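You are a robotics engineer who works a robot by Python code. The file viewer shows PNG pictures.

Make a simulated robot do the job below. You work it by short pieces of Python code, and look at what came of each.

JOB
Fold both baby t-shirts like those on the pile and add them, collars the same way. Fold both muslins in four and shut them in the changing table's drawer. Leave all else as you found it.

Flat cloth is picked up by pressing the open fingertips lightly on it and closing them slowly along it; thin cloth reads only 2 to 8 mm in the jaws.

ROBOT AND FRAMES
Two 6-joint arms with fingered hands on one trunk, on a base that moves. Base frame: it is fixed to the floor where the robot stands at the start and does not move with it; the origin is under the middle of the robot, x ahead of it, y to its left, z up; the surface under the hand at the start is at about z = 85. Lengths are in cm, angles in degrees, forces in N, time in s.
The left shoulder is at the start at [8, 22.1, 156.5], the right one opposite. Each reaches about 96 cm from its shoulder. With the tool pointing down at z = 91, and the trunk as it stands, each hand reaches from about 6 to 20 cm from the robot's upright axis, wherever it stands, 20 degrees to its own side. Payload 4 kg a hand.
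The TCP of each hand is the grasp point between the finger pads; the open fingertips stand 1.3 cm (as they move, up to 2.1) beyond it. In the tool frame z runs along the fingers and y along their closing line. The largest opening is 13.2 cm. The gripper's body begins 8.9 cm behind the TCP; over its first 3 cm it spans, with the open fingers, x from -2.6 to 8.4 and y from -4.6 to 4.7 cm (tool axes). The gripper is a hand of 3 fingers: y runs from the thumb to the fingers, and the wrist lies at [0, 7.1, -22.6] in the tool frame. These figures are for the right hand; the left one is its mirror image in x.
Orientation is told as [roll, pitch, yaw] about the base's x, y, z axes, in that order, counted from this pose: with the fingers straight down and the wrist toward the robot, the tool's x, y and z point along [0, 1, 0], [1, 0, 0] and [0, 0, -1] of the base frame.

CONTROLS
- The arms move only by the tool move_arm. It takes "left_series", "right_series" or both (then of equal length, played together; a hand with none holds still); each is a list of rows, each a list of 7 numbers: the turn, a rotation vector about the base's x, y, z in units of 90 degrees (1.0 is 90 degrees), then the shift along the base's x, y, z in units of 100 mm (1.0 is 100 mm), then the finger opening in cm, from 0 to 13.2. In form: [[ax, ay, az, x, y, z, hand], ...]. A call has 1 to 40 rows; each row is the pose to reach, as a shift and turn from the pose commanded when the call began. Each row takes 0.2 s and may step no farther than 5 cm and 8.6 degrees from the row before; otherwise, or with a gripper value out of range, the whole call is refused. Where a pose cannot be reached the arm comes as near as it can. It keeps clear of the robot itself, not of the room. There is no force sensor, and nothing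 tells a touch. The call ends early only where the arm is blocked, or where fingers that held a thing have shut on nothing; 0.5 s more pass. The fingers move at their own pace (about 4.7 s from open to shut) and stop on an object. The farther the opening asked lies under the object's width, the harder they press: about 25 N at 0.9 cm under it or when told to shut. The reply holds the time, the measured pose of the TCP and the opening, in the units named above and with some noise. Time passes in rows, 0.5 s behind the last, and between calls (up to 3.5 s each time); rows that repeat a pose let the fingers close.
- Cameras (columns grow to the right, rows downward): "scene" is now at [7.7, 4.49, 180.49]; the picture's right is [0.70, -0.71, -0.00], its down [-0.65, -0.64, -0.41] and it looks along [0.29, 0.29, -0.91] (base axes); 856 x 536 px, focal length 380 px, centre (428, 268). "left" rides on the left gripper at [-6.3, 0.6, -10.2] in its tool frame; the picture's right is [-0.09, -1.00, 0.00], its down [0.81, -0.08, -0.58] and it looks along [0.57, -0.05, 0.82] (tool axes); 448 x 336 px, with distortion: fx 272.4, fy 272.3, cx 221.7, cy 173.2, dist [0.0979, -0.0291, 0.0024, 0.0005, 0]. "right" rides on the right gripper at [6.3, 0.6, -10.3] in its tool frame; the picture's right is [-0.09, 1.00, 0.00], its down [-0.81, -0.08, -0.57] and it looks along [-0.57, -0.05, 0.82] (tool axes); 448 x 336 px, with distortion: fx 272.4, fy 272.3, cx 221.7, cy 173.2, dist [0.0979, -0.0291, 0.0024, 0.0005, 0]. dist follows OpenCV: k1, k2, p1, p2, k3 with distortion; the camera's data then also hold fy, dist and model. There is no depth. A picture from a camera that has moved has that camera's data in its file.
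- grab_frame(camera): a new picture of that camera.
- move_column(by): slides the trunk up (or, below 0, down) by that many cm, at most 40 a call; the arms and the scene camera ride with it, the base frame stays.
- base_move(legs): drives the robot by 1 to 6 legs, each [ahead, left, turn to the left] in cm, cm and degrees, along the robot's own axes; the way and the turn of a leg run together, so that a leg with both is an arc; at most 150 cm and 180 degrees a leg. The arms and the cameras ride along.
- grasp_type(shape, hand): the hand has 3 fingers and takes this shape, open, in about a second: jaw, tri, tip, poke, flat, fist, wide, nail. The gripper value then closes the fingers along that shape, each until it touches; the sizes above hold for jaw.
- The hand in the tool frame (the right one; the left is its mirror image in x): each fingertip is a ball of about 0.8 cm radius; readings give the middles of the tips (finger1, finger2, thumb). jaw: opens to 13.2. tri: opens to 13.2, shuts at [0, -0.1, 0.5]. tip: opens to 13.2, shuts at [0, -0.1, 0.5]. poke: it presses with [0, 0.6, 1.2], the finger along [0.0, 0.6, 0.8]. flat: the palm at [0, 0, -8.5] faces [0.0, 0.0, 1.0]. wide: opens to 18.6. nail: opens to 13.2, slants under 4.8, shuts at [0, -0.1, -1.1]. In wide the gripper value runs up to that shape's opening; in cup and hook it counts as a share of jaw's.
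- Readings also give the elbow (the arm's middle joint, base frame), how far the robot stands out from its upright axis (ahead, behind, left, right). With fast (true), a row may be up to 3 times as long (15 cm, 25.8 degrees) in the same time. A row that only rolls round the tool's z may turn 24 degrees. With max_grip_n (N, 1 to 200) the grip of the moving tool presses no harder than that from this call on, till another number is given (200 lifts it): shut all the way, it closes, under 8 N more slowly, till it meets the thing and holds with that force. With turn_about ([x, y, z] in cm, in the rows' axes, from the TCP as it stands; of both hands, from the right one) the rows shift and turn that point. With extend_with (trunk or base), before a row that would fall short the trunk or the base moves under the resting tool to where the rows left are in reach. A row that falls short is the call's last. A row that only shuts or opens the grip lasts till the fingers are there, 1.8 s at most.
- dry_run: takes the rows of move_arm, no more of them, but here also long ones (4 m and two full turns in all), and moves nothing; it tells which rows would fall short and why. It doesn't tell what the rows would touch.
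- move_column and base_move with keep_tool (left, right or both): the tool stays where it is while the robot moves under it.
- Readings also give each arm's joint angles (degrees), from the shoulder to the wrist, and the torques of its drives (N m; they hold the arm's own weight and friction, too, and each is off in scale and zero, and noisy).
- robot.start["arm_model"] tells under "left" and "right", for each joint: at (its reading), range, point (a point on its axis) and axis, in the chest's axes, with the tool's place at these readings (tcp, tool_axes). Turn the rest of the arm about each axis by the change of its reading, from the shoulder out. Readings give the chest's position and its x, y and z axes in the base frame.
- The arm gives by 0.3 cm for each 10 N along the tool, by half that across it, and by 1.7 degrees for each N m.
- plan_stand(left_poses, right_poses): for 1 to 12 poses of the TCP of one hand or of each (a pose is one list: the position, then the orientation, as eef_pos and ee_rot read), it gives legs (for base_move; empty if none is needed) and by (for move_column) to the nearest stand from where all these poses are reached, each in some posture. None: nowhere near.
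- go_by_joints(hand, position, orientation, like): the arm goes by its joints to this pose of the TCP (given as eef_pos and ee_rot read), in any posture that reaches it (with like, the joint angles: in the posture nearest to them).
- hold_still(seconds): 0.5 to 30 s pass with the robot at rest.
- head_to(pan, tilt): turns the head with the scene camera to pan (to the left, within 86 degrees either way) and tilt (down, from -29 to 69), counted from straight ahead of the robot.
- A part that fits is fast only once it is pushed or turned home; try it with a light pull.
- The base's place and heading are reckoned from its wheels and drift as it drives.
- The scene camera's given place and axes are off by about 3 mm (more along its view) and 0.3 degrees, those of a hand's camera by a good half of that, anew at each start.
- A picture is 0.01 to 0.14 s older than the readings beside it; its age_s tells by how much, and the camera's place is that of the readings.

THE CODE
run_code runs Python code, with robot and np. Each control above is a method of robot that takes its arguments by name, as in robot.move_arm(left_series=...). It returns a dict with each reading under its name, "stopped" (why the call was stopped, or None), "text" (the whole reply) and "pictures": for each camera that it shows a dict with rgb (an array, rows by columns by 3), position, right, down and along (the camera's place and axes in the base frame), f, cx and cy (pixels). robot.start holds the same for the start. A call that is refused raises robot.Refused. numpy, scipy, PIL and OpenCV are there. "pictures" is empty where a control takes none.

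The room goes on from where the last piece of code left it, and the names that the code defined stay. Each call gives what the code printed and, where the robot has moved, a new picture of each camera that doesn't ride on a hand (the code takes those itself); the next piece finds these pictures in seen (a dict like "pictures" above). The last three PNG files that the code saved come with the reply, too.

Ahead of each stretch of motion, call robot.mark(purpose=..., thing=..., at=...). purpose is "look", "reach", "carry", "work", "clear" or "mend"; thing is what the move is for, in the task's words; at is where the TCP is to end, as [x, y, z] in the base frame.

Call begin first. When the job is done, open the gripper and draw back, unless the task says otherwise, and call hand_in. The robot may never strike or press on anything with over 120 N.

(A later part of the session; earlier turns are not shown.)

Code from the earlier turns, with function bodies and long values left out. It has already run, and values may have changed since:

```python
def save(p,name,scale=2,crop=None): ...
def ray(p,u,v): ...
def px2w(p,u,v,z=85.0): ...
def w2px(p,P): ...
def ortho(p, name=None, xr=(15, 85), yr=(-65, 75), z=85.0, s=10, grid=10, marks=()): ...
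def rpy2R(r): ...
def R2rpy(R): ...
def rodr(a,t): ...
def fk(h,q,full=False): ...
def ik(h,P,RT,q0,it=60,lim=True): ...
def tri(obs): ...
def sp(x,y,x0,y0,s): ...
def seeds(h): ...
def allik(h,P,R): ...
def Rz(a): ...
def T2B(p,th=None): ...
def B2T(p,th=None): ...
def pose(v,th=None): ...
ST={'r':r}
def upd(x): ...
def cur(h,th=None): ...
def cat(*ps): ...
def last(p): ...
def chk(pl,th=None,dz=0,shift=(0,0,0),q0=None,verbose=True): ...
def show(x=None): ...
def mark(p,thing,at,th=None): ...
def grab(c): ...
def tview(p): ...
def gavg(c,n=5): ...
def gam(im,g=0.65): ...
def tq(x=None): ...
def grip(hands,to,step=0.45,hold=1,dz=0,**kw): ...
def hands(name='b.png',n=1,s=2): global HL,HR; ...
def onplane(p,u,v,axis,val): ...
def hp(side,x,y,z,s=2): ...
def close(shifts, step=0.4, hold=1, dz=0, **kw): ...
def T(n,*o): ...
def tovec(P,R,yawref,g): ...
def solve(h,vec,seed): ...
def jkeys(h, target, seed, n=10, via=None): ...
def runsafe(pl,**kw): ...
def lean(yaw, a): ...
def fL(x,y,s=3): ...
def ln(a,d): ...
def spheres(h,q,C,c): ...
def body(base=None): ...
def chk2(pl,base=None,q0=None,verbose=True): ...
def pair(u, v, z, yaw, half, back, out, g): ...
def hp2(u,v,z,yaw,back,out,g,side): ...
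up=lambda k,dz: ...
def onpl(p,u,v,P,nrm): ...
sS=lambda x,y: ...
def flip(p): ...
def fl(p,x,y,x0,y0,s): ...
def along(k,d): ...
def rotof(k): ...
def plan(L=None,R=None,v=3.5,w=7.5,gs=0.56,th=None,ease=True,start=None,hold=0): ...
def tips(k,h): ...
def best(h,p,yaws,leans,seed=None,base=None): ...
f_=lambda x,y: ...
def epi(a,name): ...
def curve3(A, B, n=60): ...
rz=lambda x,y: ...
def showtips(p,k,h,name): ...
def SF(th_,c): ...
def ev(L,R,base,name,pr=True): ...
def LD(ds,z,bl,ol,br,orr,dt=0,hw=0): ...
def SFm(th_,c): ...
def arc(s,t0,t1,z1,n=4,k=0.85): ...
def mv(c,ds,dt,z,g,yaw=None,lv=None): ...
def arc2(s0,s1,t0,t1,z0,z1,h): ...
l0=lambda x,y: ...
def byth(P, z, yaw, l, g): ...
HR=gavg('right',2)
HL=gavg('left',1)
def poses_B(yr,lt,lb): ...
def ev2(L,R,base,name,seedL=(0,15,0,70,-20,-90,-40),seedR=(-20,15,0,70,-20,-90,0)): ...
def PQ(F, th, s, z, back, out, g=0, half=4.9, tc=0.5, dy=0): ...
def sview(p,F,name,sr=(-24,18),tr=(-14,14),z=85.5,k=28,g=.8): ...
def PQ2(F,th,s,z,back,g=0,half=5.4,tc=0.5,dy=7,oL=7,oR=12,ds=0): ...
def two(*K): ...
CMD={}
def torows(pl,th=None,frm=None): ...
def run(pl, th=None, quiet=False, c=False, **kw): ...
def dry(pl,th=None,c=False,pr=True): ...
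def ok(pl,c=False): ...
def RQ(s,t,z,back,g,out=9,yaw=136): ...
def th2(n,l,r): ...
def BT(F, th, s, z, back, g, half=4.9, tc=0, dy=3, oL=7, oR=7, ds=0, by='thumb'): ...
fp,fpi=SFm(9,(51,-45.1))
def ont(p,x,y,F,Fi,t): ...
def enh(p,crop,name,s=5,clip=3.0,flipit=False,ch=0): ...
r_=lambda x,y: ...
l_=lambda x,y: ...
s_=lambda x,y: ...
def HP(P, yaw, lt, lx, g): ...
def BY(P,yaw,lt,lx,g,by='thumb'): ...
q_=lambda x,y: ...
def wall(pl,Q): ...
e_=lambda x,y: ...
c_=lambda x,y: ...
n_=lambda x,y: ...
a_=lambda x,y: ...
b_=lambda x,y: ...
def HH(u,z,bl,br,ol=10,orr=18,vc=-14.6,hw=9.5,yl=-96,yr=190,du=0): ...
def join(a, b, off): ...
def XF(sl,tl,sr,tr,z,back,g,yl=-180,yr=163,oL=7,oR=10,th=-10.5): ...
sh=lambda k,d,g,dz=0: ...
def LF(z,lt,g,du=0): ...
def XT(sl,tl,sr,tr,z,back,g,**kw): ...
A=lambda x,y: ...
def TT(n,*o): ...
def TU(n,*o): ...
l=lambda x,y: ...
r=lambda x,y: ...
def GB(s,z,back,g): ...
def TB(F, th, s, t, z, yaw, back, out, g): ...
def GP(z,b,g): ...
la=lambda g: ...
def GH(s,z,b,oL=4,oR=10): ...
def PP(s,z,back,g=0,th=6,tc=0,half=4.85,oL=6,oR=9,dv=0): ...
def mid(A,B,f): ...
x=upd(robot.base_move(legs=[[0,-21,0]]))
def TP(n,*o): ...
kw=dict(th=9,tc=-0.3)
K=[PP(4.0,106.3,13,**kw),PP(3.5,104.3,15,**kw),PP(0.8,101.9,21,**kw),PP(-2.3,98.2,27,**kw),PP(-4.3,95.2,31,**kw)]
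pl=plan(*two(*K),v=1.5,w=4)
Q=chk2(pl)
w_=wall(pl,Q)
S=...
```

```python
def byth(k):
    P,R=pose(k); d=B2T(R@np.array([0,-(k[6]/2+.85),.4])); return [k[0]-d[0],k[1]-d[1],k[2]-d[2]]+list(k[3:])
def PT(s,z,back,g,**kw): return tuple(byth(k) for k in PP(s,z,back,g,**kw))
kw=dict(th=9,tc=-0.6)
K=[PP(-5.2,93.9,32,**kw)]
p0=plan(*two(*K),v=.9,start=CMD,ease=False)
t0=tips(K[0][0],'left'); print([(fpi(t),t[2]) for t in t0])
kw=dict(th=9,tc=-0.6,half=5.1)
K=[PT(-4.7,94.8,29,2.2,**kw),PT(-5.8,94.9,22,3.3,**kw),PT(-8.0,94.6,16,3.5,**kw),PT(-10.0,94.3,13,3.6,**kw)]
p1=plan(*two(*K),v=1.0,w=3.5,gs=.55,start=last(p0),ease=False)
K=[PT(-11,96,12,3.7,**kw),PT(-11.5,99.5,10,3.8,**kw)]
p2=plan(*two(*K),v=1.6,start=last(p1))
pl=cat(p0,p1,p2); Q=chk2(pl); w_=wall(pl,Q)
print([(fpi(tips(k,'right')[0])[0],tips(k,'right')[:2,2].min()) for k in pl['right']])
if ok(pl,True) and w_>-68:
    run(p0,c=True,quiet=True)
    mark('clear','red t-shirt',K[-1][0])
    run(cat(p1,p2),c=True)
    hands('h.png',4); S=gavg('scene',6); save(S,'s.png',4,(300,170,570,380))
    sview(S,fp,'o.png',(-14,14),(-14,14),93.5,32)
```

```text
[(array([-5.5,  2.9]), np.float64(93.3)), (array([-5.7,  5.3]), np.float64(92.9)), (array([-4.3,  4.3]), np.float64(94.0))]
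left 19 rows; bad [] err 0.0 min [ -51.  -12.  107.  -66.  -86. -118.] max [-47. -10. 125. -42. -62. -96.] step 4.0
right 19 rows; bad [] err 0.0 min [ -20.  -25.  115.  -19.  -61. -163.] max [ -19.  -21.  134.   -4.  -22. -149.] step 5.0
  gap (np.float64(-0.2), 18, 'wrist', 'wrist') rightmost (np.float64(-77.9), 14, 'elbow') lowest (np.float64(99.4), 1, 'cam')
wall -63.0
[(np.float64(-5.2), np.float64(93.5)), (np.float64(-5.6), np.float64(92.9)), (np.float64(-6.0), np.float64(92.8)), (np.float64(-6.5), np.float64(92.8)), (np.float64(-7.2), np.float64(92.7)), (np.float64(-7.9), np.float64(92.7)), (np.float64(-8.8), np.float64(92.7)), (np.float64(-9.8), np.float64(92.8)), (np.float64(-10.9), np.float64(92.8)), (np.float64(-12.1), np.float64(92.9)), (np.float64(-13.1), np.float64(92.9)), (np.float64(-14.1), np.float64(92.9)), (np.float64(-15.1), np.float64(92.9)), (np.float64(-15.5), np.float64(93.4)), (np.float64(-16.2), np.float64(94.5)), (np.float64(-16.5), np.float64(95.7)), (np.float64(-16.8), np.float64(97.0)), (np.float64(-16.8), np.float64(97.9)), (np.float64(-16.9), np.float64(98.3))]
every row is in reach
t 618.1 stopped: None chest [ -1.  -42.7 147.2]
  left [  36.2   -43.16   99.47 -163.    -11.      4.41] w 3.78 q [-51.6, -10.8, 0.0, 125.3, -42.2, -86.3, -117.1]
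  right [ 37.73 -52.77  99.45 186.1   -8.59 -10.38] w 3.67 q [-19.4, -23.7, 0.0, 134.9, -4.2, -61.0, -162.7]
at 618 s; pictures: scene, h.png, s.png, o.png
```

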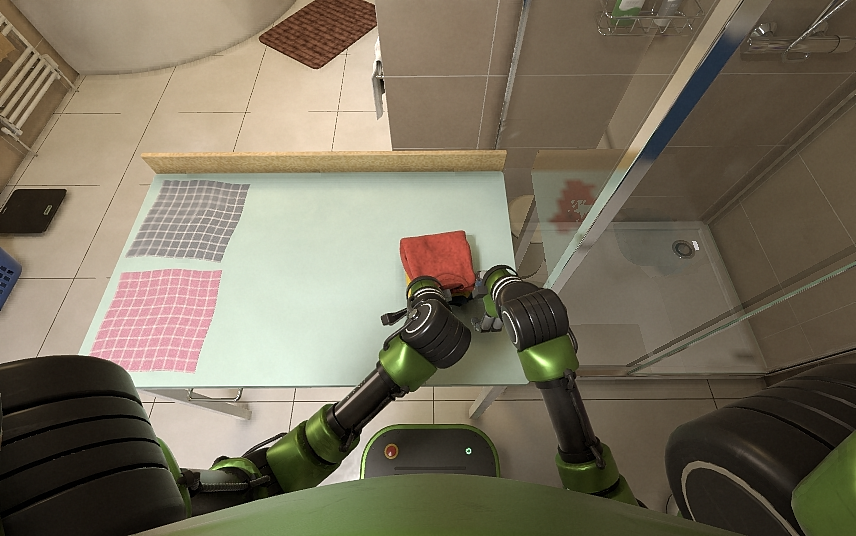

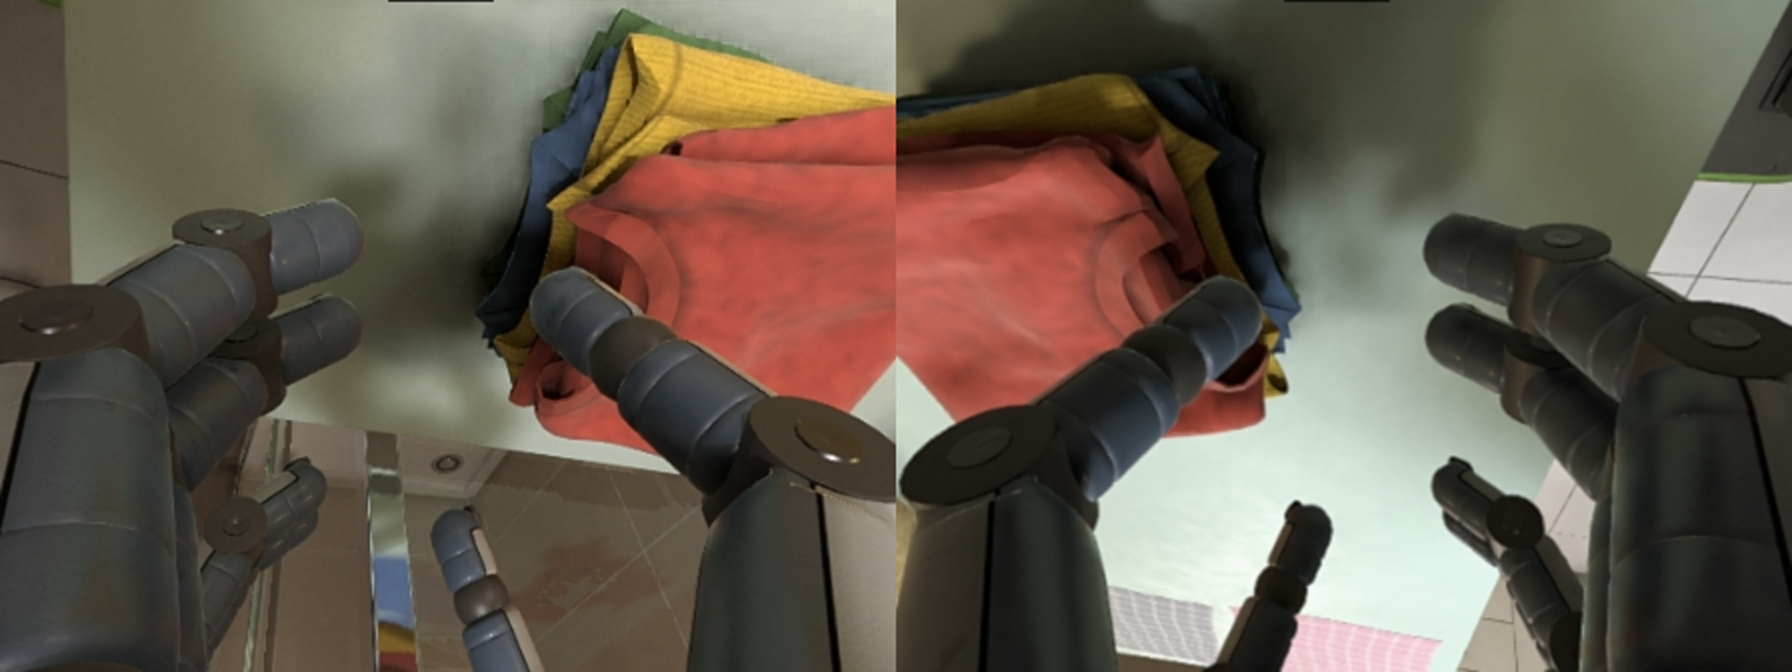

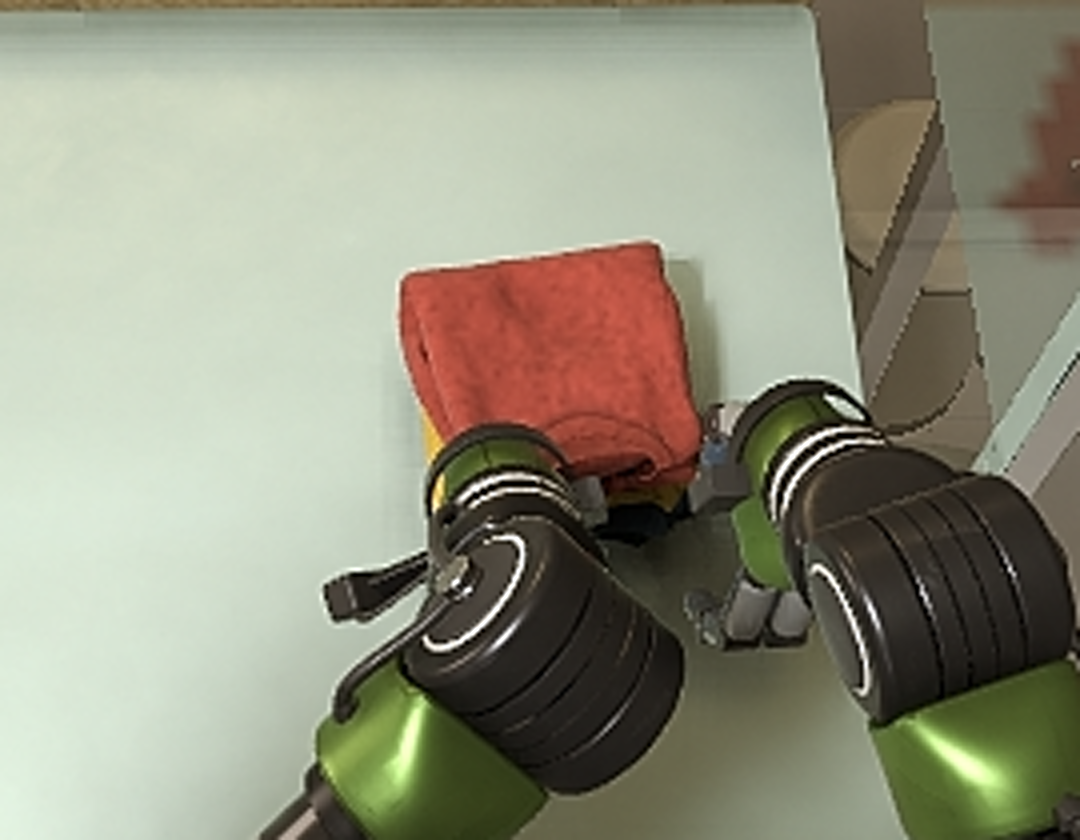

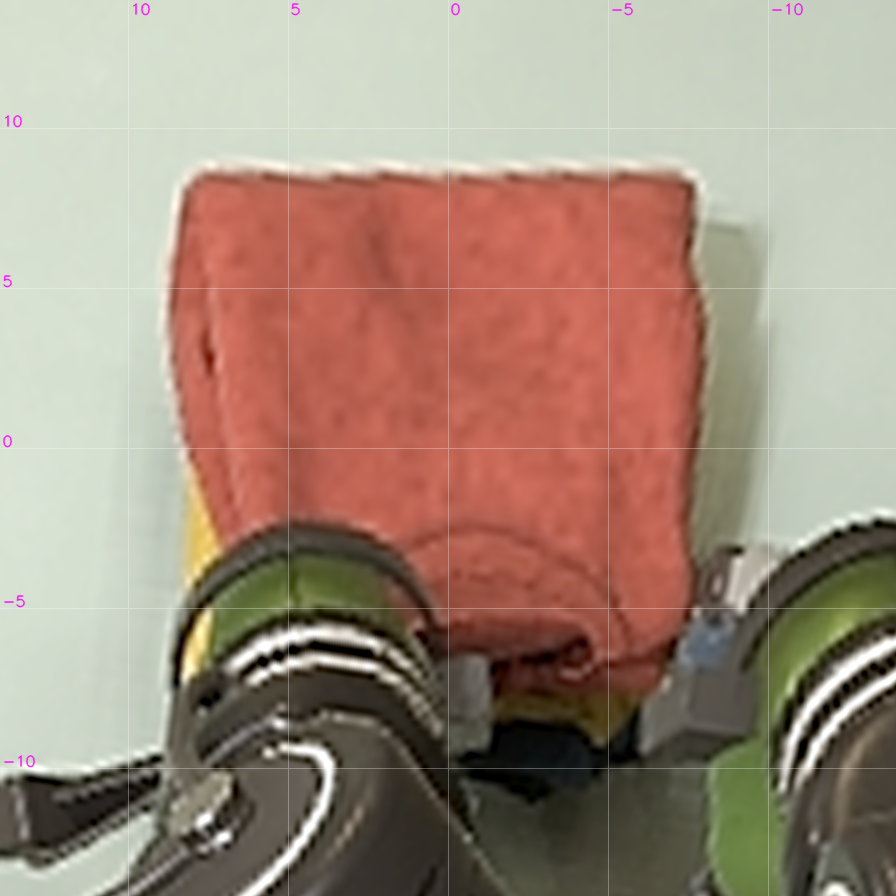

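```python
hands('h.png',8)
save(gam(HL['rgb'],.8),'a.png',5,(220,0,448,240)); save(gam(HR['rgb'],.8),'b.png',5,(0,20,220,230))
TP('colL',l(565,214),r(1265,345)); TP('collar',l(681,285),r(1095,265)); TP('hemR',l(510,402),r(1160,135))
```

```text
colL [-8.2  3.1] 91.6 [array([0.2, 0.1]), array([ 0.2, -0.1])]
collar [-0.4 -0.3] 89.8 [array([-1.2, -0.6]), array([-1.2,  0.5])]
hemR [-7.3 -6.7] 91.9 [array([-1. , -0.5]), array([-1.6,  0.5])]
at 618 s; pictures: h.png, a.png, b.png
```

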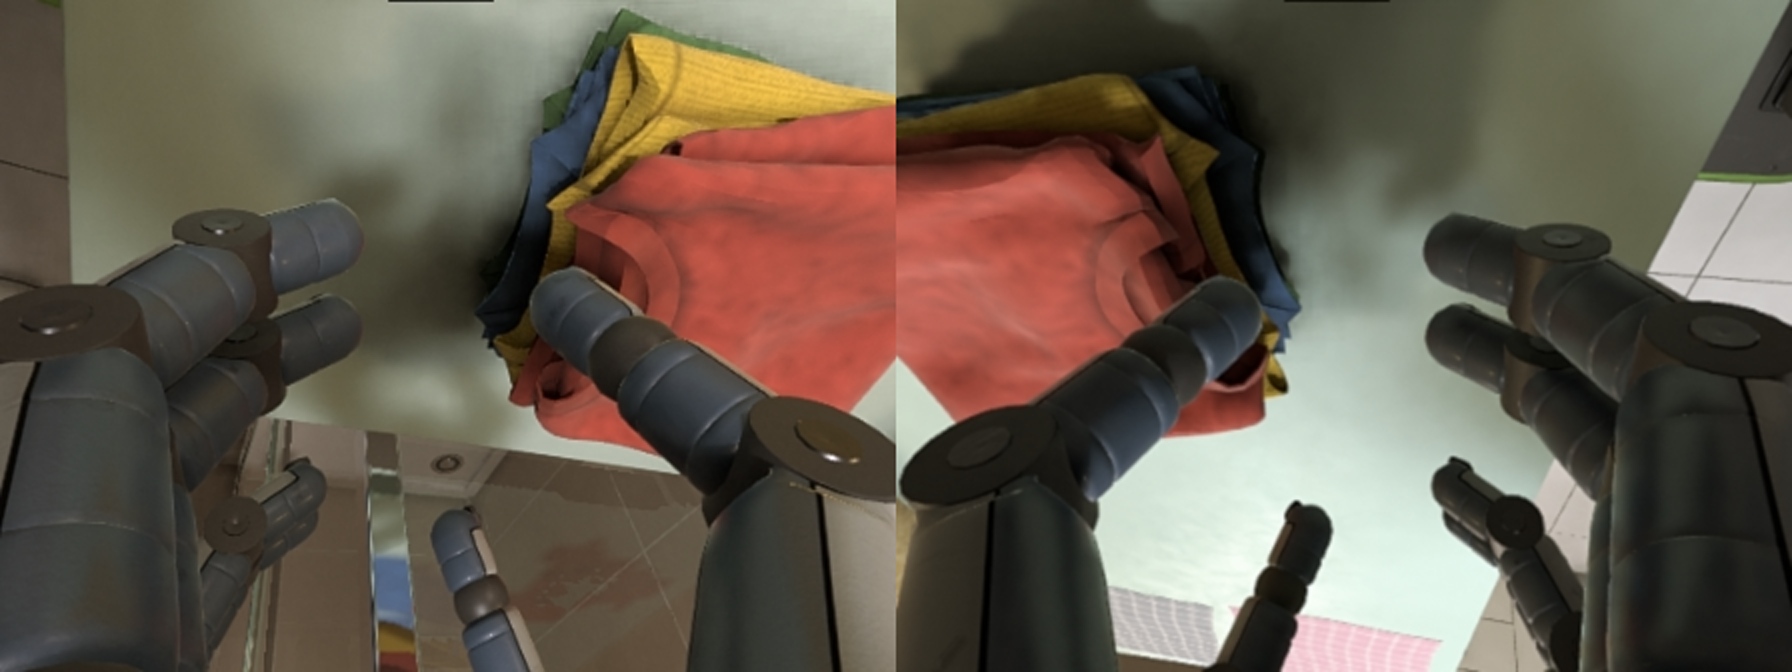

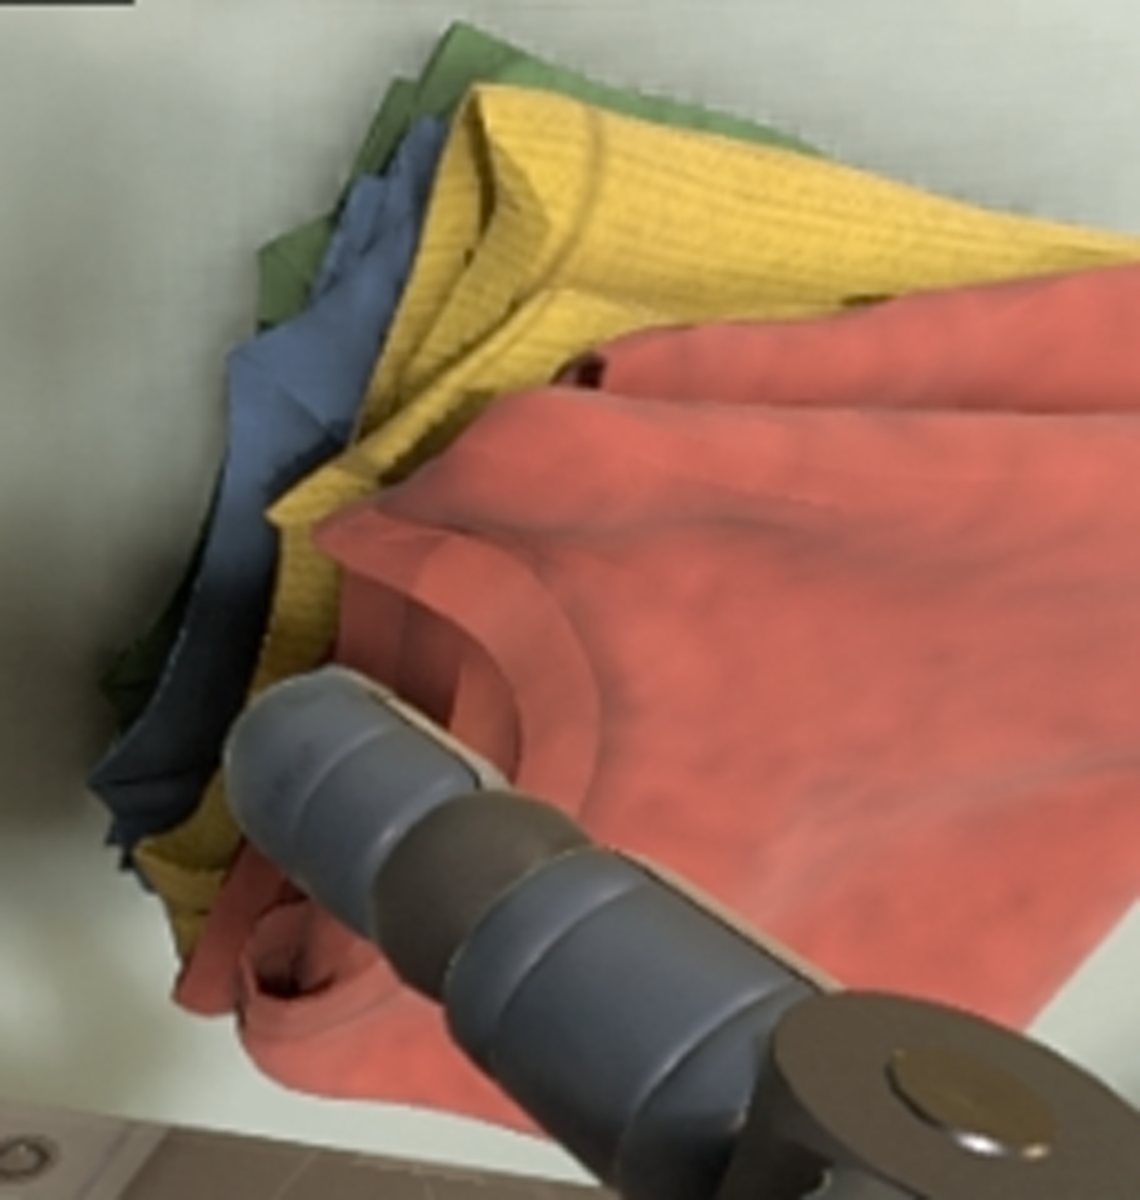

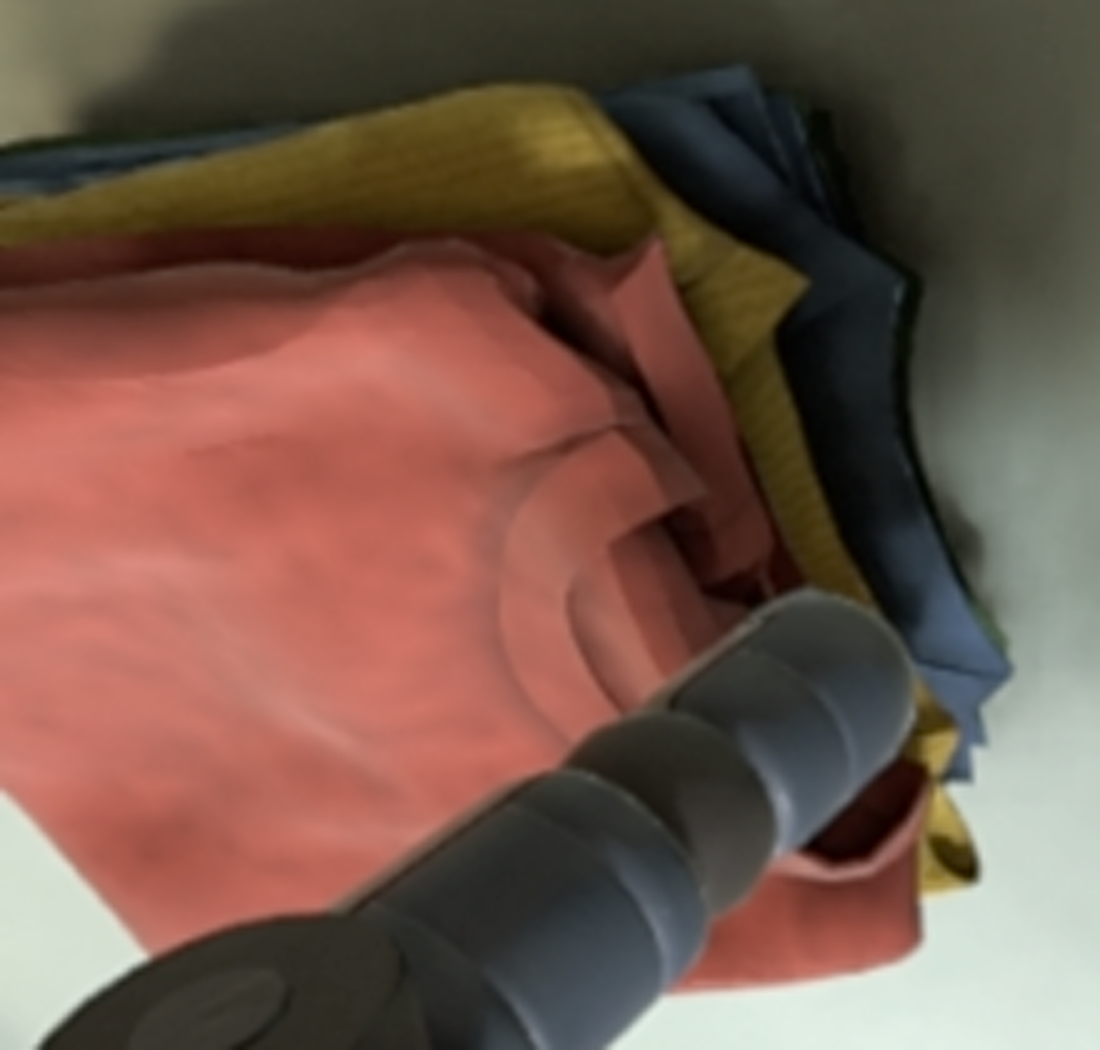

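```python
def MP(c,al,z,half=11.0,yl=-150,yr=200,b=0,oL=3,oR=3,g=0):
    # pair about the centre c, its line turned by al (deg, + = counter-clockwise) from the v axis
    F=SFm(al,c)[0]
    return ([*F(0,half),z,yl,*(np.array(ln(b,al+180))+ln(oL,al+90)),g],[*F(0,-half),z,yr,*(np.array(ln(b,al+180))+ln(oR,al-90)),g])
q0={h:ST['r'][h+'_joint angles'] for h in('left','right')}
for vs in(12,18):
  for nm,c0,yl0,yr0,E in[('pink near',(31,22.5),-155,200,(42,vs-10)),('pink far',(51,22.5),-160,190,(46,vs-22)),('grey',(60,22.3),-160,190,(42,19.5))]:
    al=-75; d=np.array(ln(1,al))*(-1 if 'far' in nm else 1); E=np.array(E,float)
    K=[MP(c0,0,86.3,yl=yl0,yr=yr0),MP(np.array(c0)+[0 if nm=='grey' else (6 if 'near' in nm else -6),0],0,111,yl=yl0,yr=yr0),MP(E,al,110,yl=-195,yr=145),MP(E+13*d,al,97,yl=-195,yr=145),MP(E+2*d,al,87,yl=-195,yr=145)]
    ev2(*two(*K),(0,vs+42.7,0,0),'%s vs %d'%(nm,vs),(-10,0,0,100,0,-50,-150),(-30,0,0,100,-10,-50,-150))
```

```text
pink near vs 12 errL [0.0, 0.1, 0.0, 0.0, 0.0] errR [0.0, 0.0, 1.2, 0.0, 0.0]
    gap [(9.5, 'wri', 'wri'), (8.9, 'wri', 'wri'), (5.2, 'for', 'box'), (6.4, 'for', 'wri'), (5.9, 'for', 'wri')]
    j6 [ -56. -104.  -92.  -65.  -56.] [ -56.  -99. -113.  -74.  -75.] j7 [-140. -158. -164. -150. -155.] [-148. -166. -133. -143. -108.]
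pink far vs 12 errL [0.0, 0.0, 0.0, 0.0, 0.0] errR [0.0, 0.0, 1.6, 0.0, 0.0]
    gap [(8.2, 'wri', 'wri'), (8.1, 'wri', 'wri'), (6.1, 'for', 'wri'), (5.2, 'for', 'wri'), (6.8, 'for', 'wri')]
    j6 [ -58. -102.  -82.  -72.  -49.] [ -54.  -98. -100.  -92.  -61.] j7 [-153. -163. -156. -162. -146.] [-158. -163. -153. -115. -129.]
grey vs 12 errL [0.0, 0.0, 3.2, 0.0, 2.7] errR [0.0, 0.0, 4.5, 0.0, 0.0]
    gap [(8.1, 'wri', 'wri'), (8.0, 'wri', 'wri'), (0.9, 'for', 'box'), (3.3, 'for', 'wri'), (-0.5, 'for', 'wri')]
    j6 [-55. -93. -96. -71. -58.] [ -49.  -87. -115.  -96.  -94.] j7 [-152. -161. -172. -168. -172.] [-164. -168. -120. -114.  -91.]
pink near vs 18 errL [0.0, 0.0, 0.0, 0.0, 0.0] errR [0.0, 0.5, 1.2, 0.0, 0.0]
    gap [(9.4, 'wri', 'wri'), (8.8, 'wri', 'wri'), (5.2, 'for', 'box'), (6.4, 'for', 'wri'), (5.9, 'for', 'wri')]
    j6 [ -65. -108.  -92.  -65.  -56.] [ -51.  -99. -113.  -74.  -75.] j7 [-123. -150. -164. -150. -155.] [-161. -172. -133. -143. -108.]
pink far vs 18 errL [0.0, 0.0, 0.0, 0.0, 0.0] errR [0.0, 0.0, 1.6, 0.0, 0.0]
    gap [(8.1, 'wri', 'wri'), (8.0, 'wri', 'wri'), (6.1, 'for', 'wri'), (5.2, 'for', 'wri'), (6.8, 'for', 'wri')]
    j6 [ -61. -103.  -82.  -72.  -49.] [ -54.  -98. -100.  -92.  -61.] j7 [-143. -156. -156. -162. -146.] [-168. -169. -153. -115. -129.]
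grey vs 18 errL [0.0, 0.0, 1.0, 0.0, 0.0] errR [0.1, 0.6, 3.4, 0.0, 0.0]
    gap [(8.1, 'wri', 'wri'), (7.9, 'wri', 'wri'), (2.4, 'for', 'box'), (4.8, 'for', 'wri'), (2.2, 'for', 'wri')]
    j6 [-57. -94. -95. -70. -57.] [ -50.  -89. -115.  -89.  -90.] j7 [-144. -156. -172. -161. -170.] [-172. -172. -124. -121.  -95.]
at 618 s; pictures: none, as the robot has not moved
```

```python
for dz in(7,10):
  for nm,vs,c0,yl0,yr0,E in[('pink',8,(30.6,22.5),-150,200,(44,3)),('grey',22,(59.5,22.3),-160,180,(44,20))]:
    al=-75; d=np.array(ln(1,al)); E=np.array(E,float)
    K=[MP(c0,0,86.3,yl=yl0,yr=yr0),MP((44,22.5) if nm=='pink' else (58,22.3),0,103,yl=yl0,yr=yr0),MP((48,(22.5+E[1])/2),-30,111,yl=(yl0*.6-195*.4),yr=yr0*.6+145*.4),MP(E-1.5*d,al,110,yl=-195,yr=145),MP(E+13*d,al,97,yl=-195,yr=145),MP(E+2*d,al,87,yl=-195,yr=145)]
    ev2(*two(*K),(0,vs+42.7,0,dz),'%s vs %d dz %d'%(nm,vs,dz),(-10,0,0,100,0,-50,-150),(-30,0,0,100,-10,-50,-150))
```

```text
pink vs 8 dz 7 errL [0.0, 0.0, 0.0, 0.0, 0.0, 0.0] errR [0.0, 0.0, 0.0, 0.0, 0.0, 0.0]
    gap [(9.4, 'wri', 'wri'), (8.5, 'wri', 'wri'), (8.9, 'wri', 'box'), (4.5, 'for', 'box'), (5.7, 'for', 'wri'), (5.4, 'for', 'wri')]
    j6 [-44. -76. -87. -82. -54. -42.] [ -48.  -71.  -88. -107.  -69.  -72.] j7 [-143. -152. -159. -169. -152. -160.] [-136. -163. -152. -118. -127.  -96.]
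grey vs 22 dz 7 errL [0.0, 0.0, 0.0, 0.2, 0.0, 0.0] errR [0.0, 0.0, 0.0, 0.0, 0.0, 0.0]
    gap [(7.1, 'wri', 'wri'), (6.8, 'wri', 'wri'), (8.0, 'wri', 'wri'), (3.7, 'for', 'box'), (5.1, 'for', 'wri'), (4.3, 'for', 'wri')]
    j6 [-46. -74. -86. -82. -55. -43.] [ -39.  -69.  -90. -109.  -73.  -76.] j7 [-131. -144. -159. -172. -156. -164.] [-161. -166. -148. -116. -121.  -93.]
pink vs 8 dz 10 errL [0.0, 0.0, 0.0, 0.0, 0.0, 0.0] errR [0.0, 0.0, 0.0, 0.0, 0.0, 0.0]
    gap [(9.5, 'wri', 'wri'), (8.5, 'wri', 'wri'), (8.9, 'wri', 'box'), (3.9, 'for', 'wri'), (6.2, 'for', 'wri'), (5.6, 'for', 'wri')]
    j6 [-40. -71. -82. -77. -48. -36.] [ -44.  -66.  -83. -103.  -65.  -68.] j7 [-140. -151. -158. -169. -150. -157.] [-133. -162. -150. -114. -124.  -93.]
grey vs 22 dz 10 errL [0.0, 0.0, 0.0, 0.1, 0.0, 0.0] errR [0.0, 0.0, 0.0, 0.0, 0.0, 0.0]
    gap [(7.2, 'wri', 'wri'), (6.8, 'wri', 'wri'), (8.0, 'wri', 'wri'), (3.2, 'for', 'wri'), (5.6, 'for', 'wri'), (4.5, 'for', 'wri')]
    j6 [-40. -70. -82. -78. -50. -37.] [ -33.  -64.  -85. -105.  -69.  -72.] j7 [-127. -143. -158. -172. -154. -163.] [-159. -165. -146. -112. -118.  -89.]
at 618 s; pictures: none, as the robot has not moved
```

```python
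mark('reach','pink muslin',(30.6,22.5,86.3))
x=upd(robot.base_move(legs=[[0,50.7,-0.2]])); print([l for l in x['text'].split('\n') if 'robot x' in l],x['stopped'])
x=upd(robot.move_column(by=7,keep_tool='both')); show()
S=gavg('scene',8); save(S,'s.png',2); ortho(S,'o.png',(15,92),(-60,48),85.2,12,10)
hands('h.png',3)
```

```text
['robot x, y, heading: [-3.62, 5.08, 21.0]'] None
t 622.8 stopped: None chest [ -1.6   6.3 154.2]
  left [  35.73    5.8    99.43 -163.    -10.97    4.32] w 3.78 q [-51.5, -13.0, 0.0, 115.3, -43.4, -77.4, -108.8]
  right [ 37.19  -3.78  99.41 186.09  -8.49 -10.37] w 3.67 q [-19.4, -25.5, 0.0, 124.3, -4.9, -48.7, -161.4]
at 623 s; pictures: scene, s.png, o.png, h.png
```

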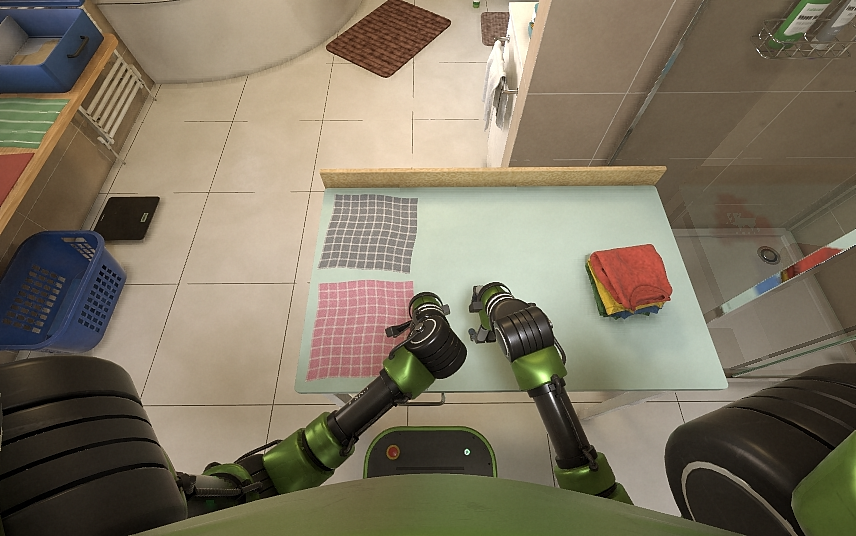

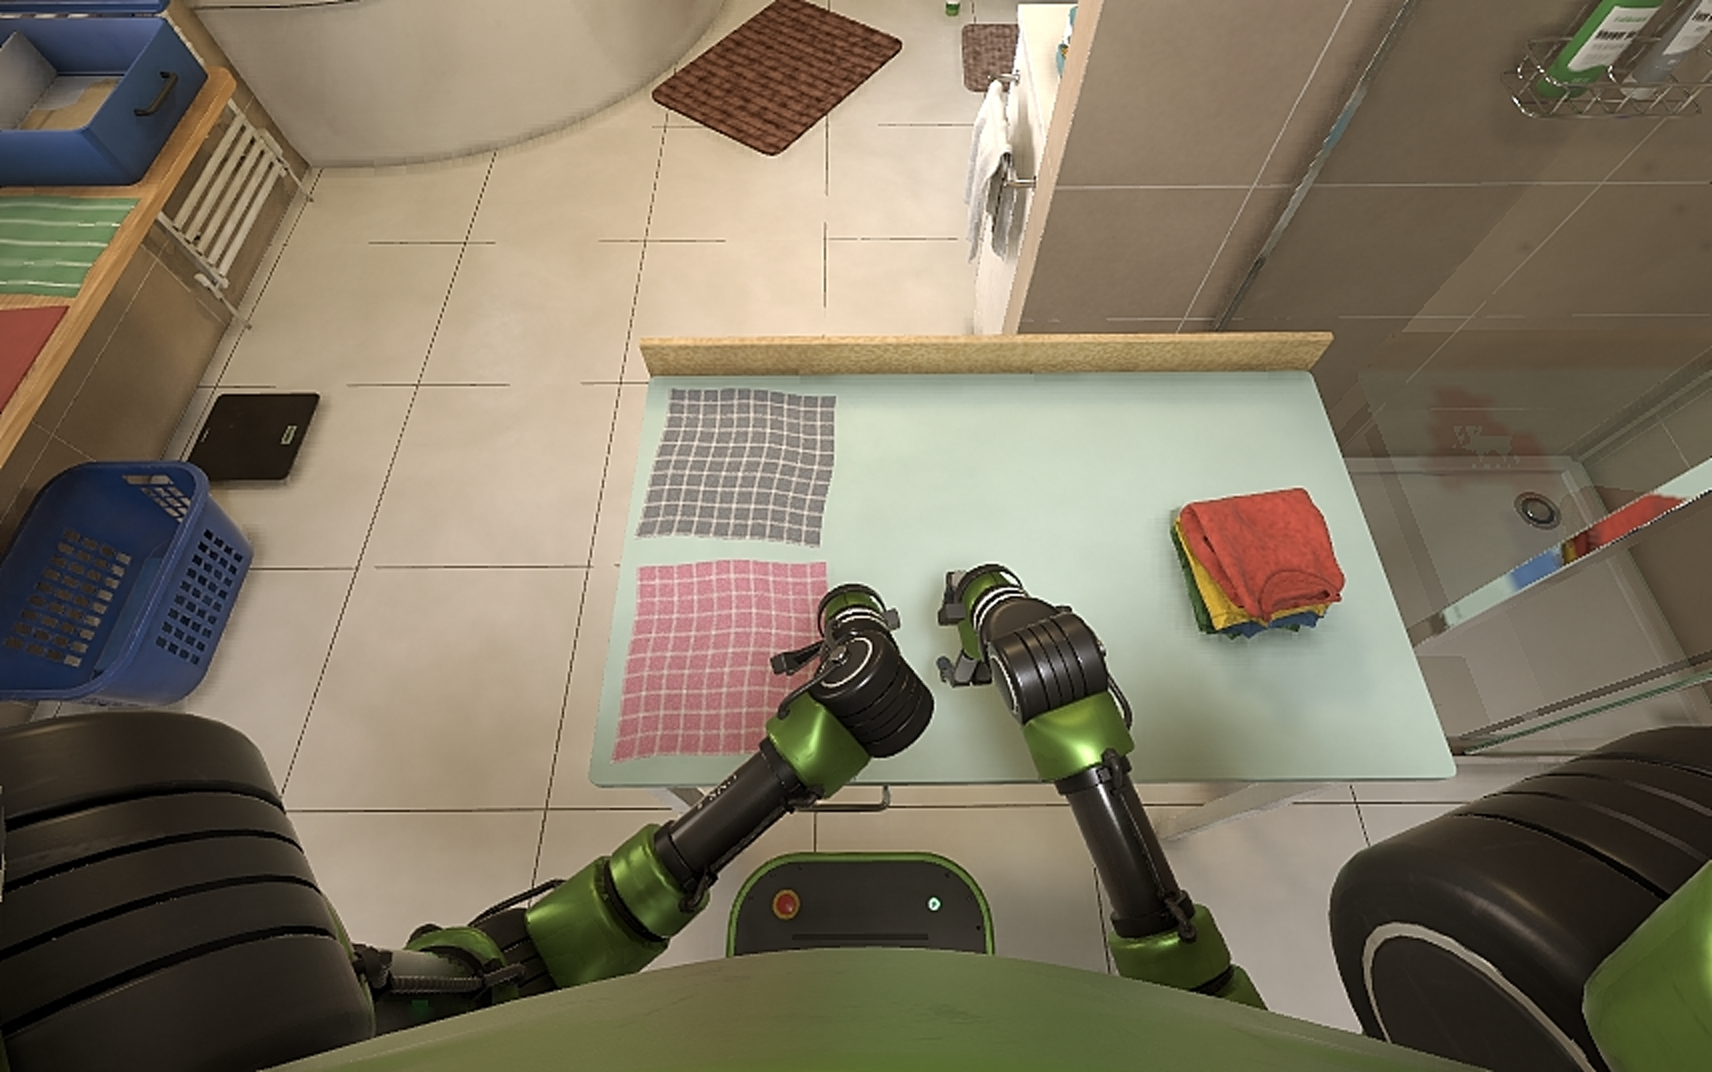

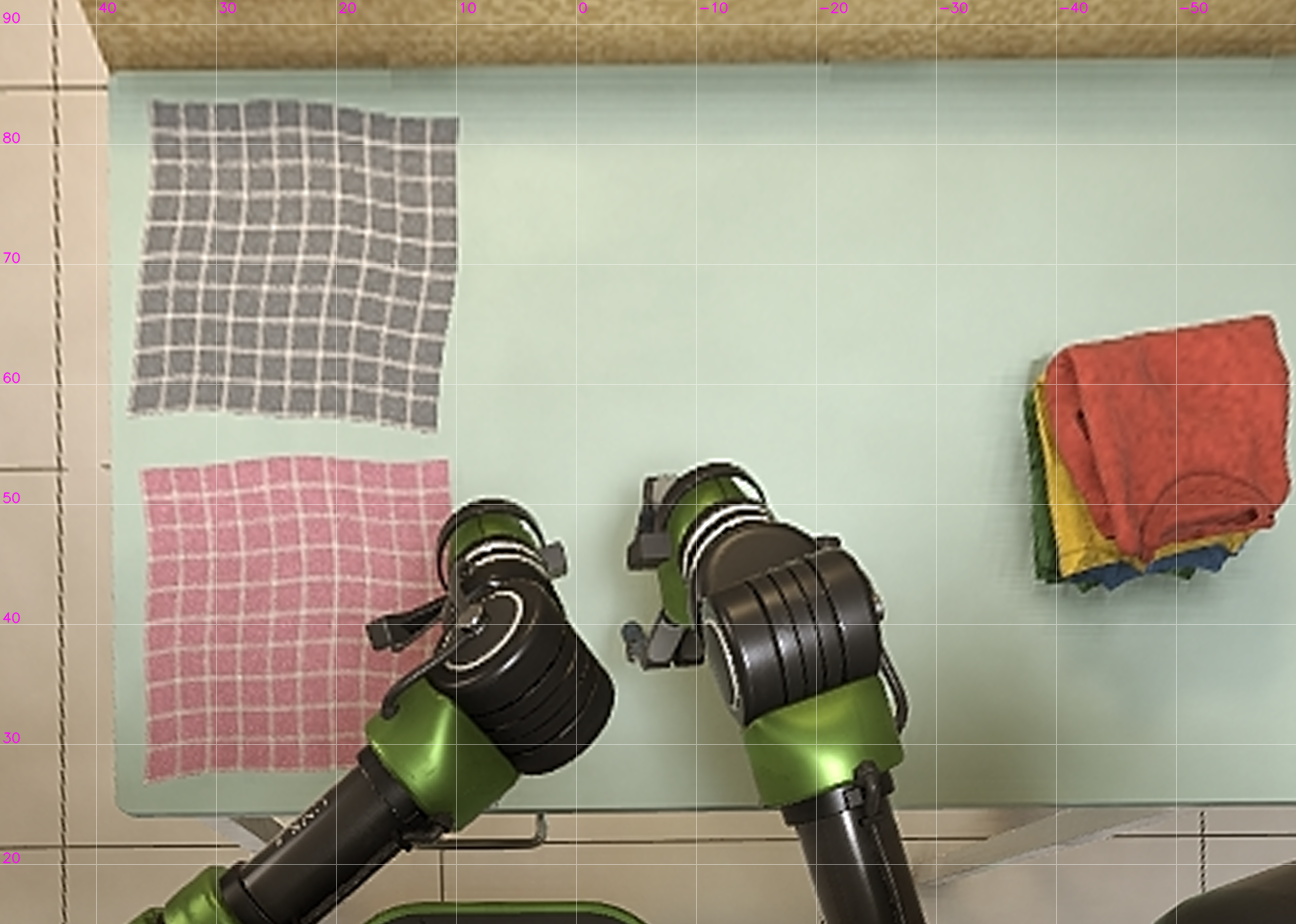

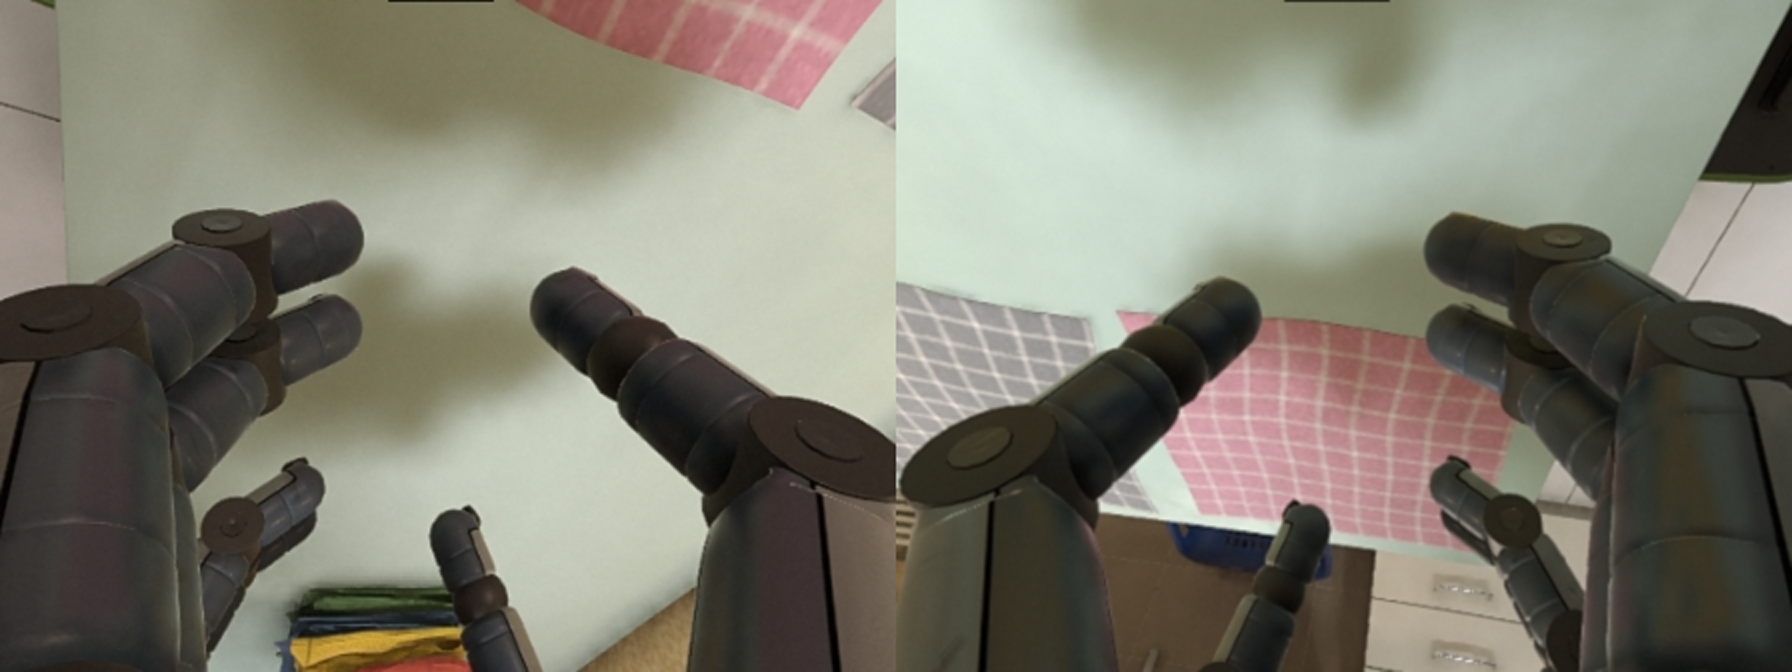

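```python
Lh=HP((29.0,33.2,90.0),-160,0,0,3.6); Rh=HP((29.4,13.0,90.0),193,0,0,3.6)
L=[[32.5,21,96.5,-162,-6,3,3.7],Lh]; R=[[33,5.5,96.5,190,-4,-5,3.7],Rh]
pl=plan(L,R,v=3.5); Q=chk2(pl)
if ok(pl):
    mark('reach','pink muslin: near corners',Lh)
    run(pl)
    hands('h.png',5)
    ortho(HL,'a.png',(22,38),(24,40),85.2,55,2); ortho(HR,'b.png',(22,38),(6,22),85.2,55,2)
```

```text
left 11 rows; bad [] err 0.0 min [ -49.  -33.  115.  -42.  -76. -164.] max [   9.  -15.  123.  -10.  -44. -110.] step 9.0
right 11 rows; bad [] err 0.0 min [ -59.  -25.   99.  -31.  -63. -158.] max [ -23.   -9.  124.   -8.  -50. -126.] step 6.0
  gap (np.float64(0.4), 0, 'wrist', 'wrist') rightmost (np.float64(-30.6), 3, 'elbow') lowest (np.float64(97.7), 10, 'palm')
every row is in reach
t 626.2 stopped: None chest [ -1.6   6.4 154.2]
  left [  28.98   33.19   90.06 -160.      0.     -0.  ] w 3.64 q [8.1, -33.0, 0.0, 115.8, -10.8, -43.9, -163.1]
  right [ 29.44  12.98  90.07 193.2   -0.19  -0.05] w 3.53 q [-59.2, -10.0, 0.0, 99.6, -31.5, -63.1, -126.0]
at 626 s; pictures: scene, h.png, a.png, b.png
```

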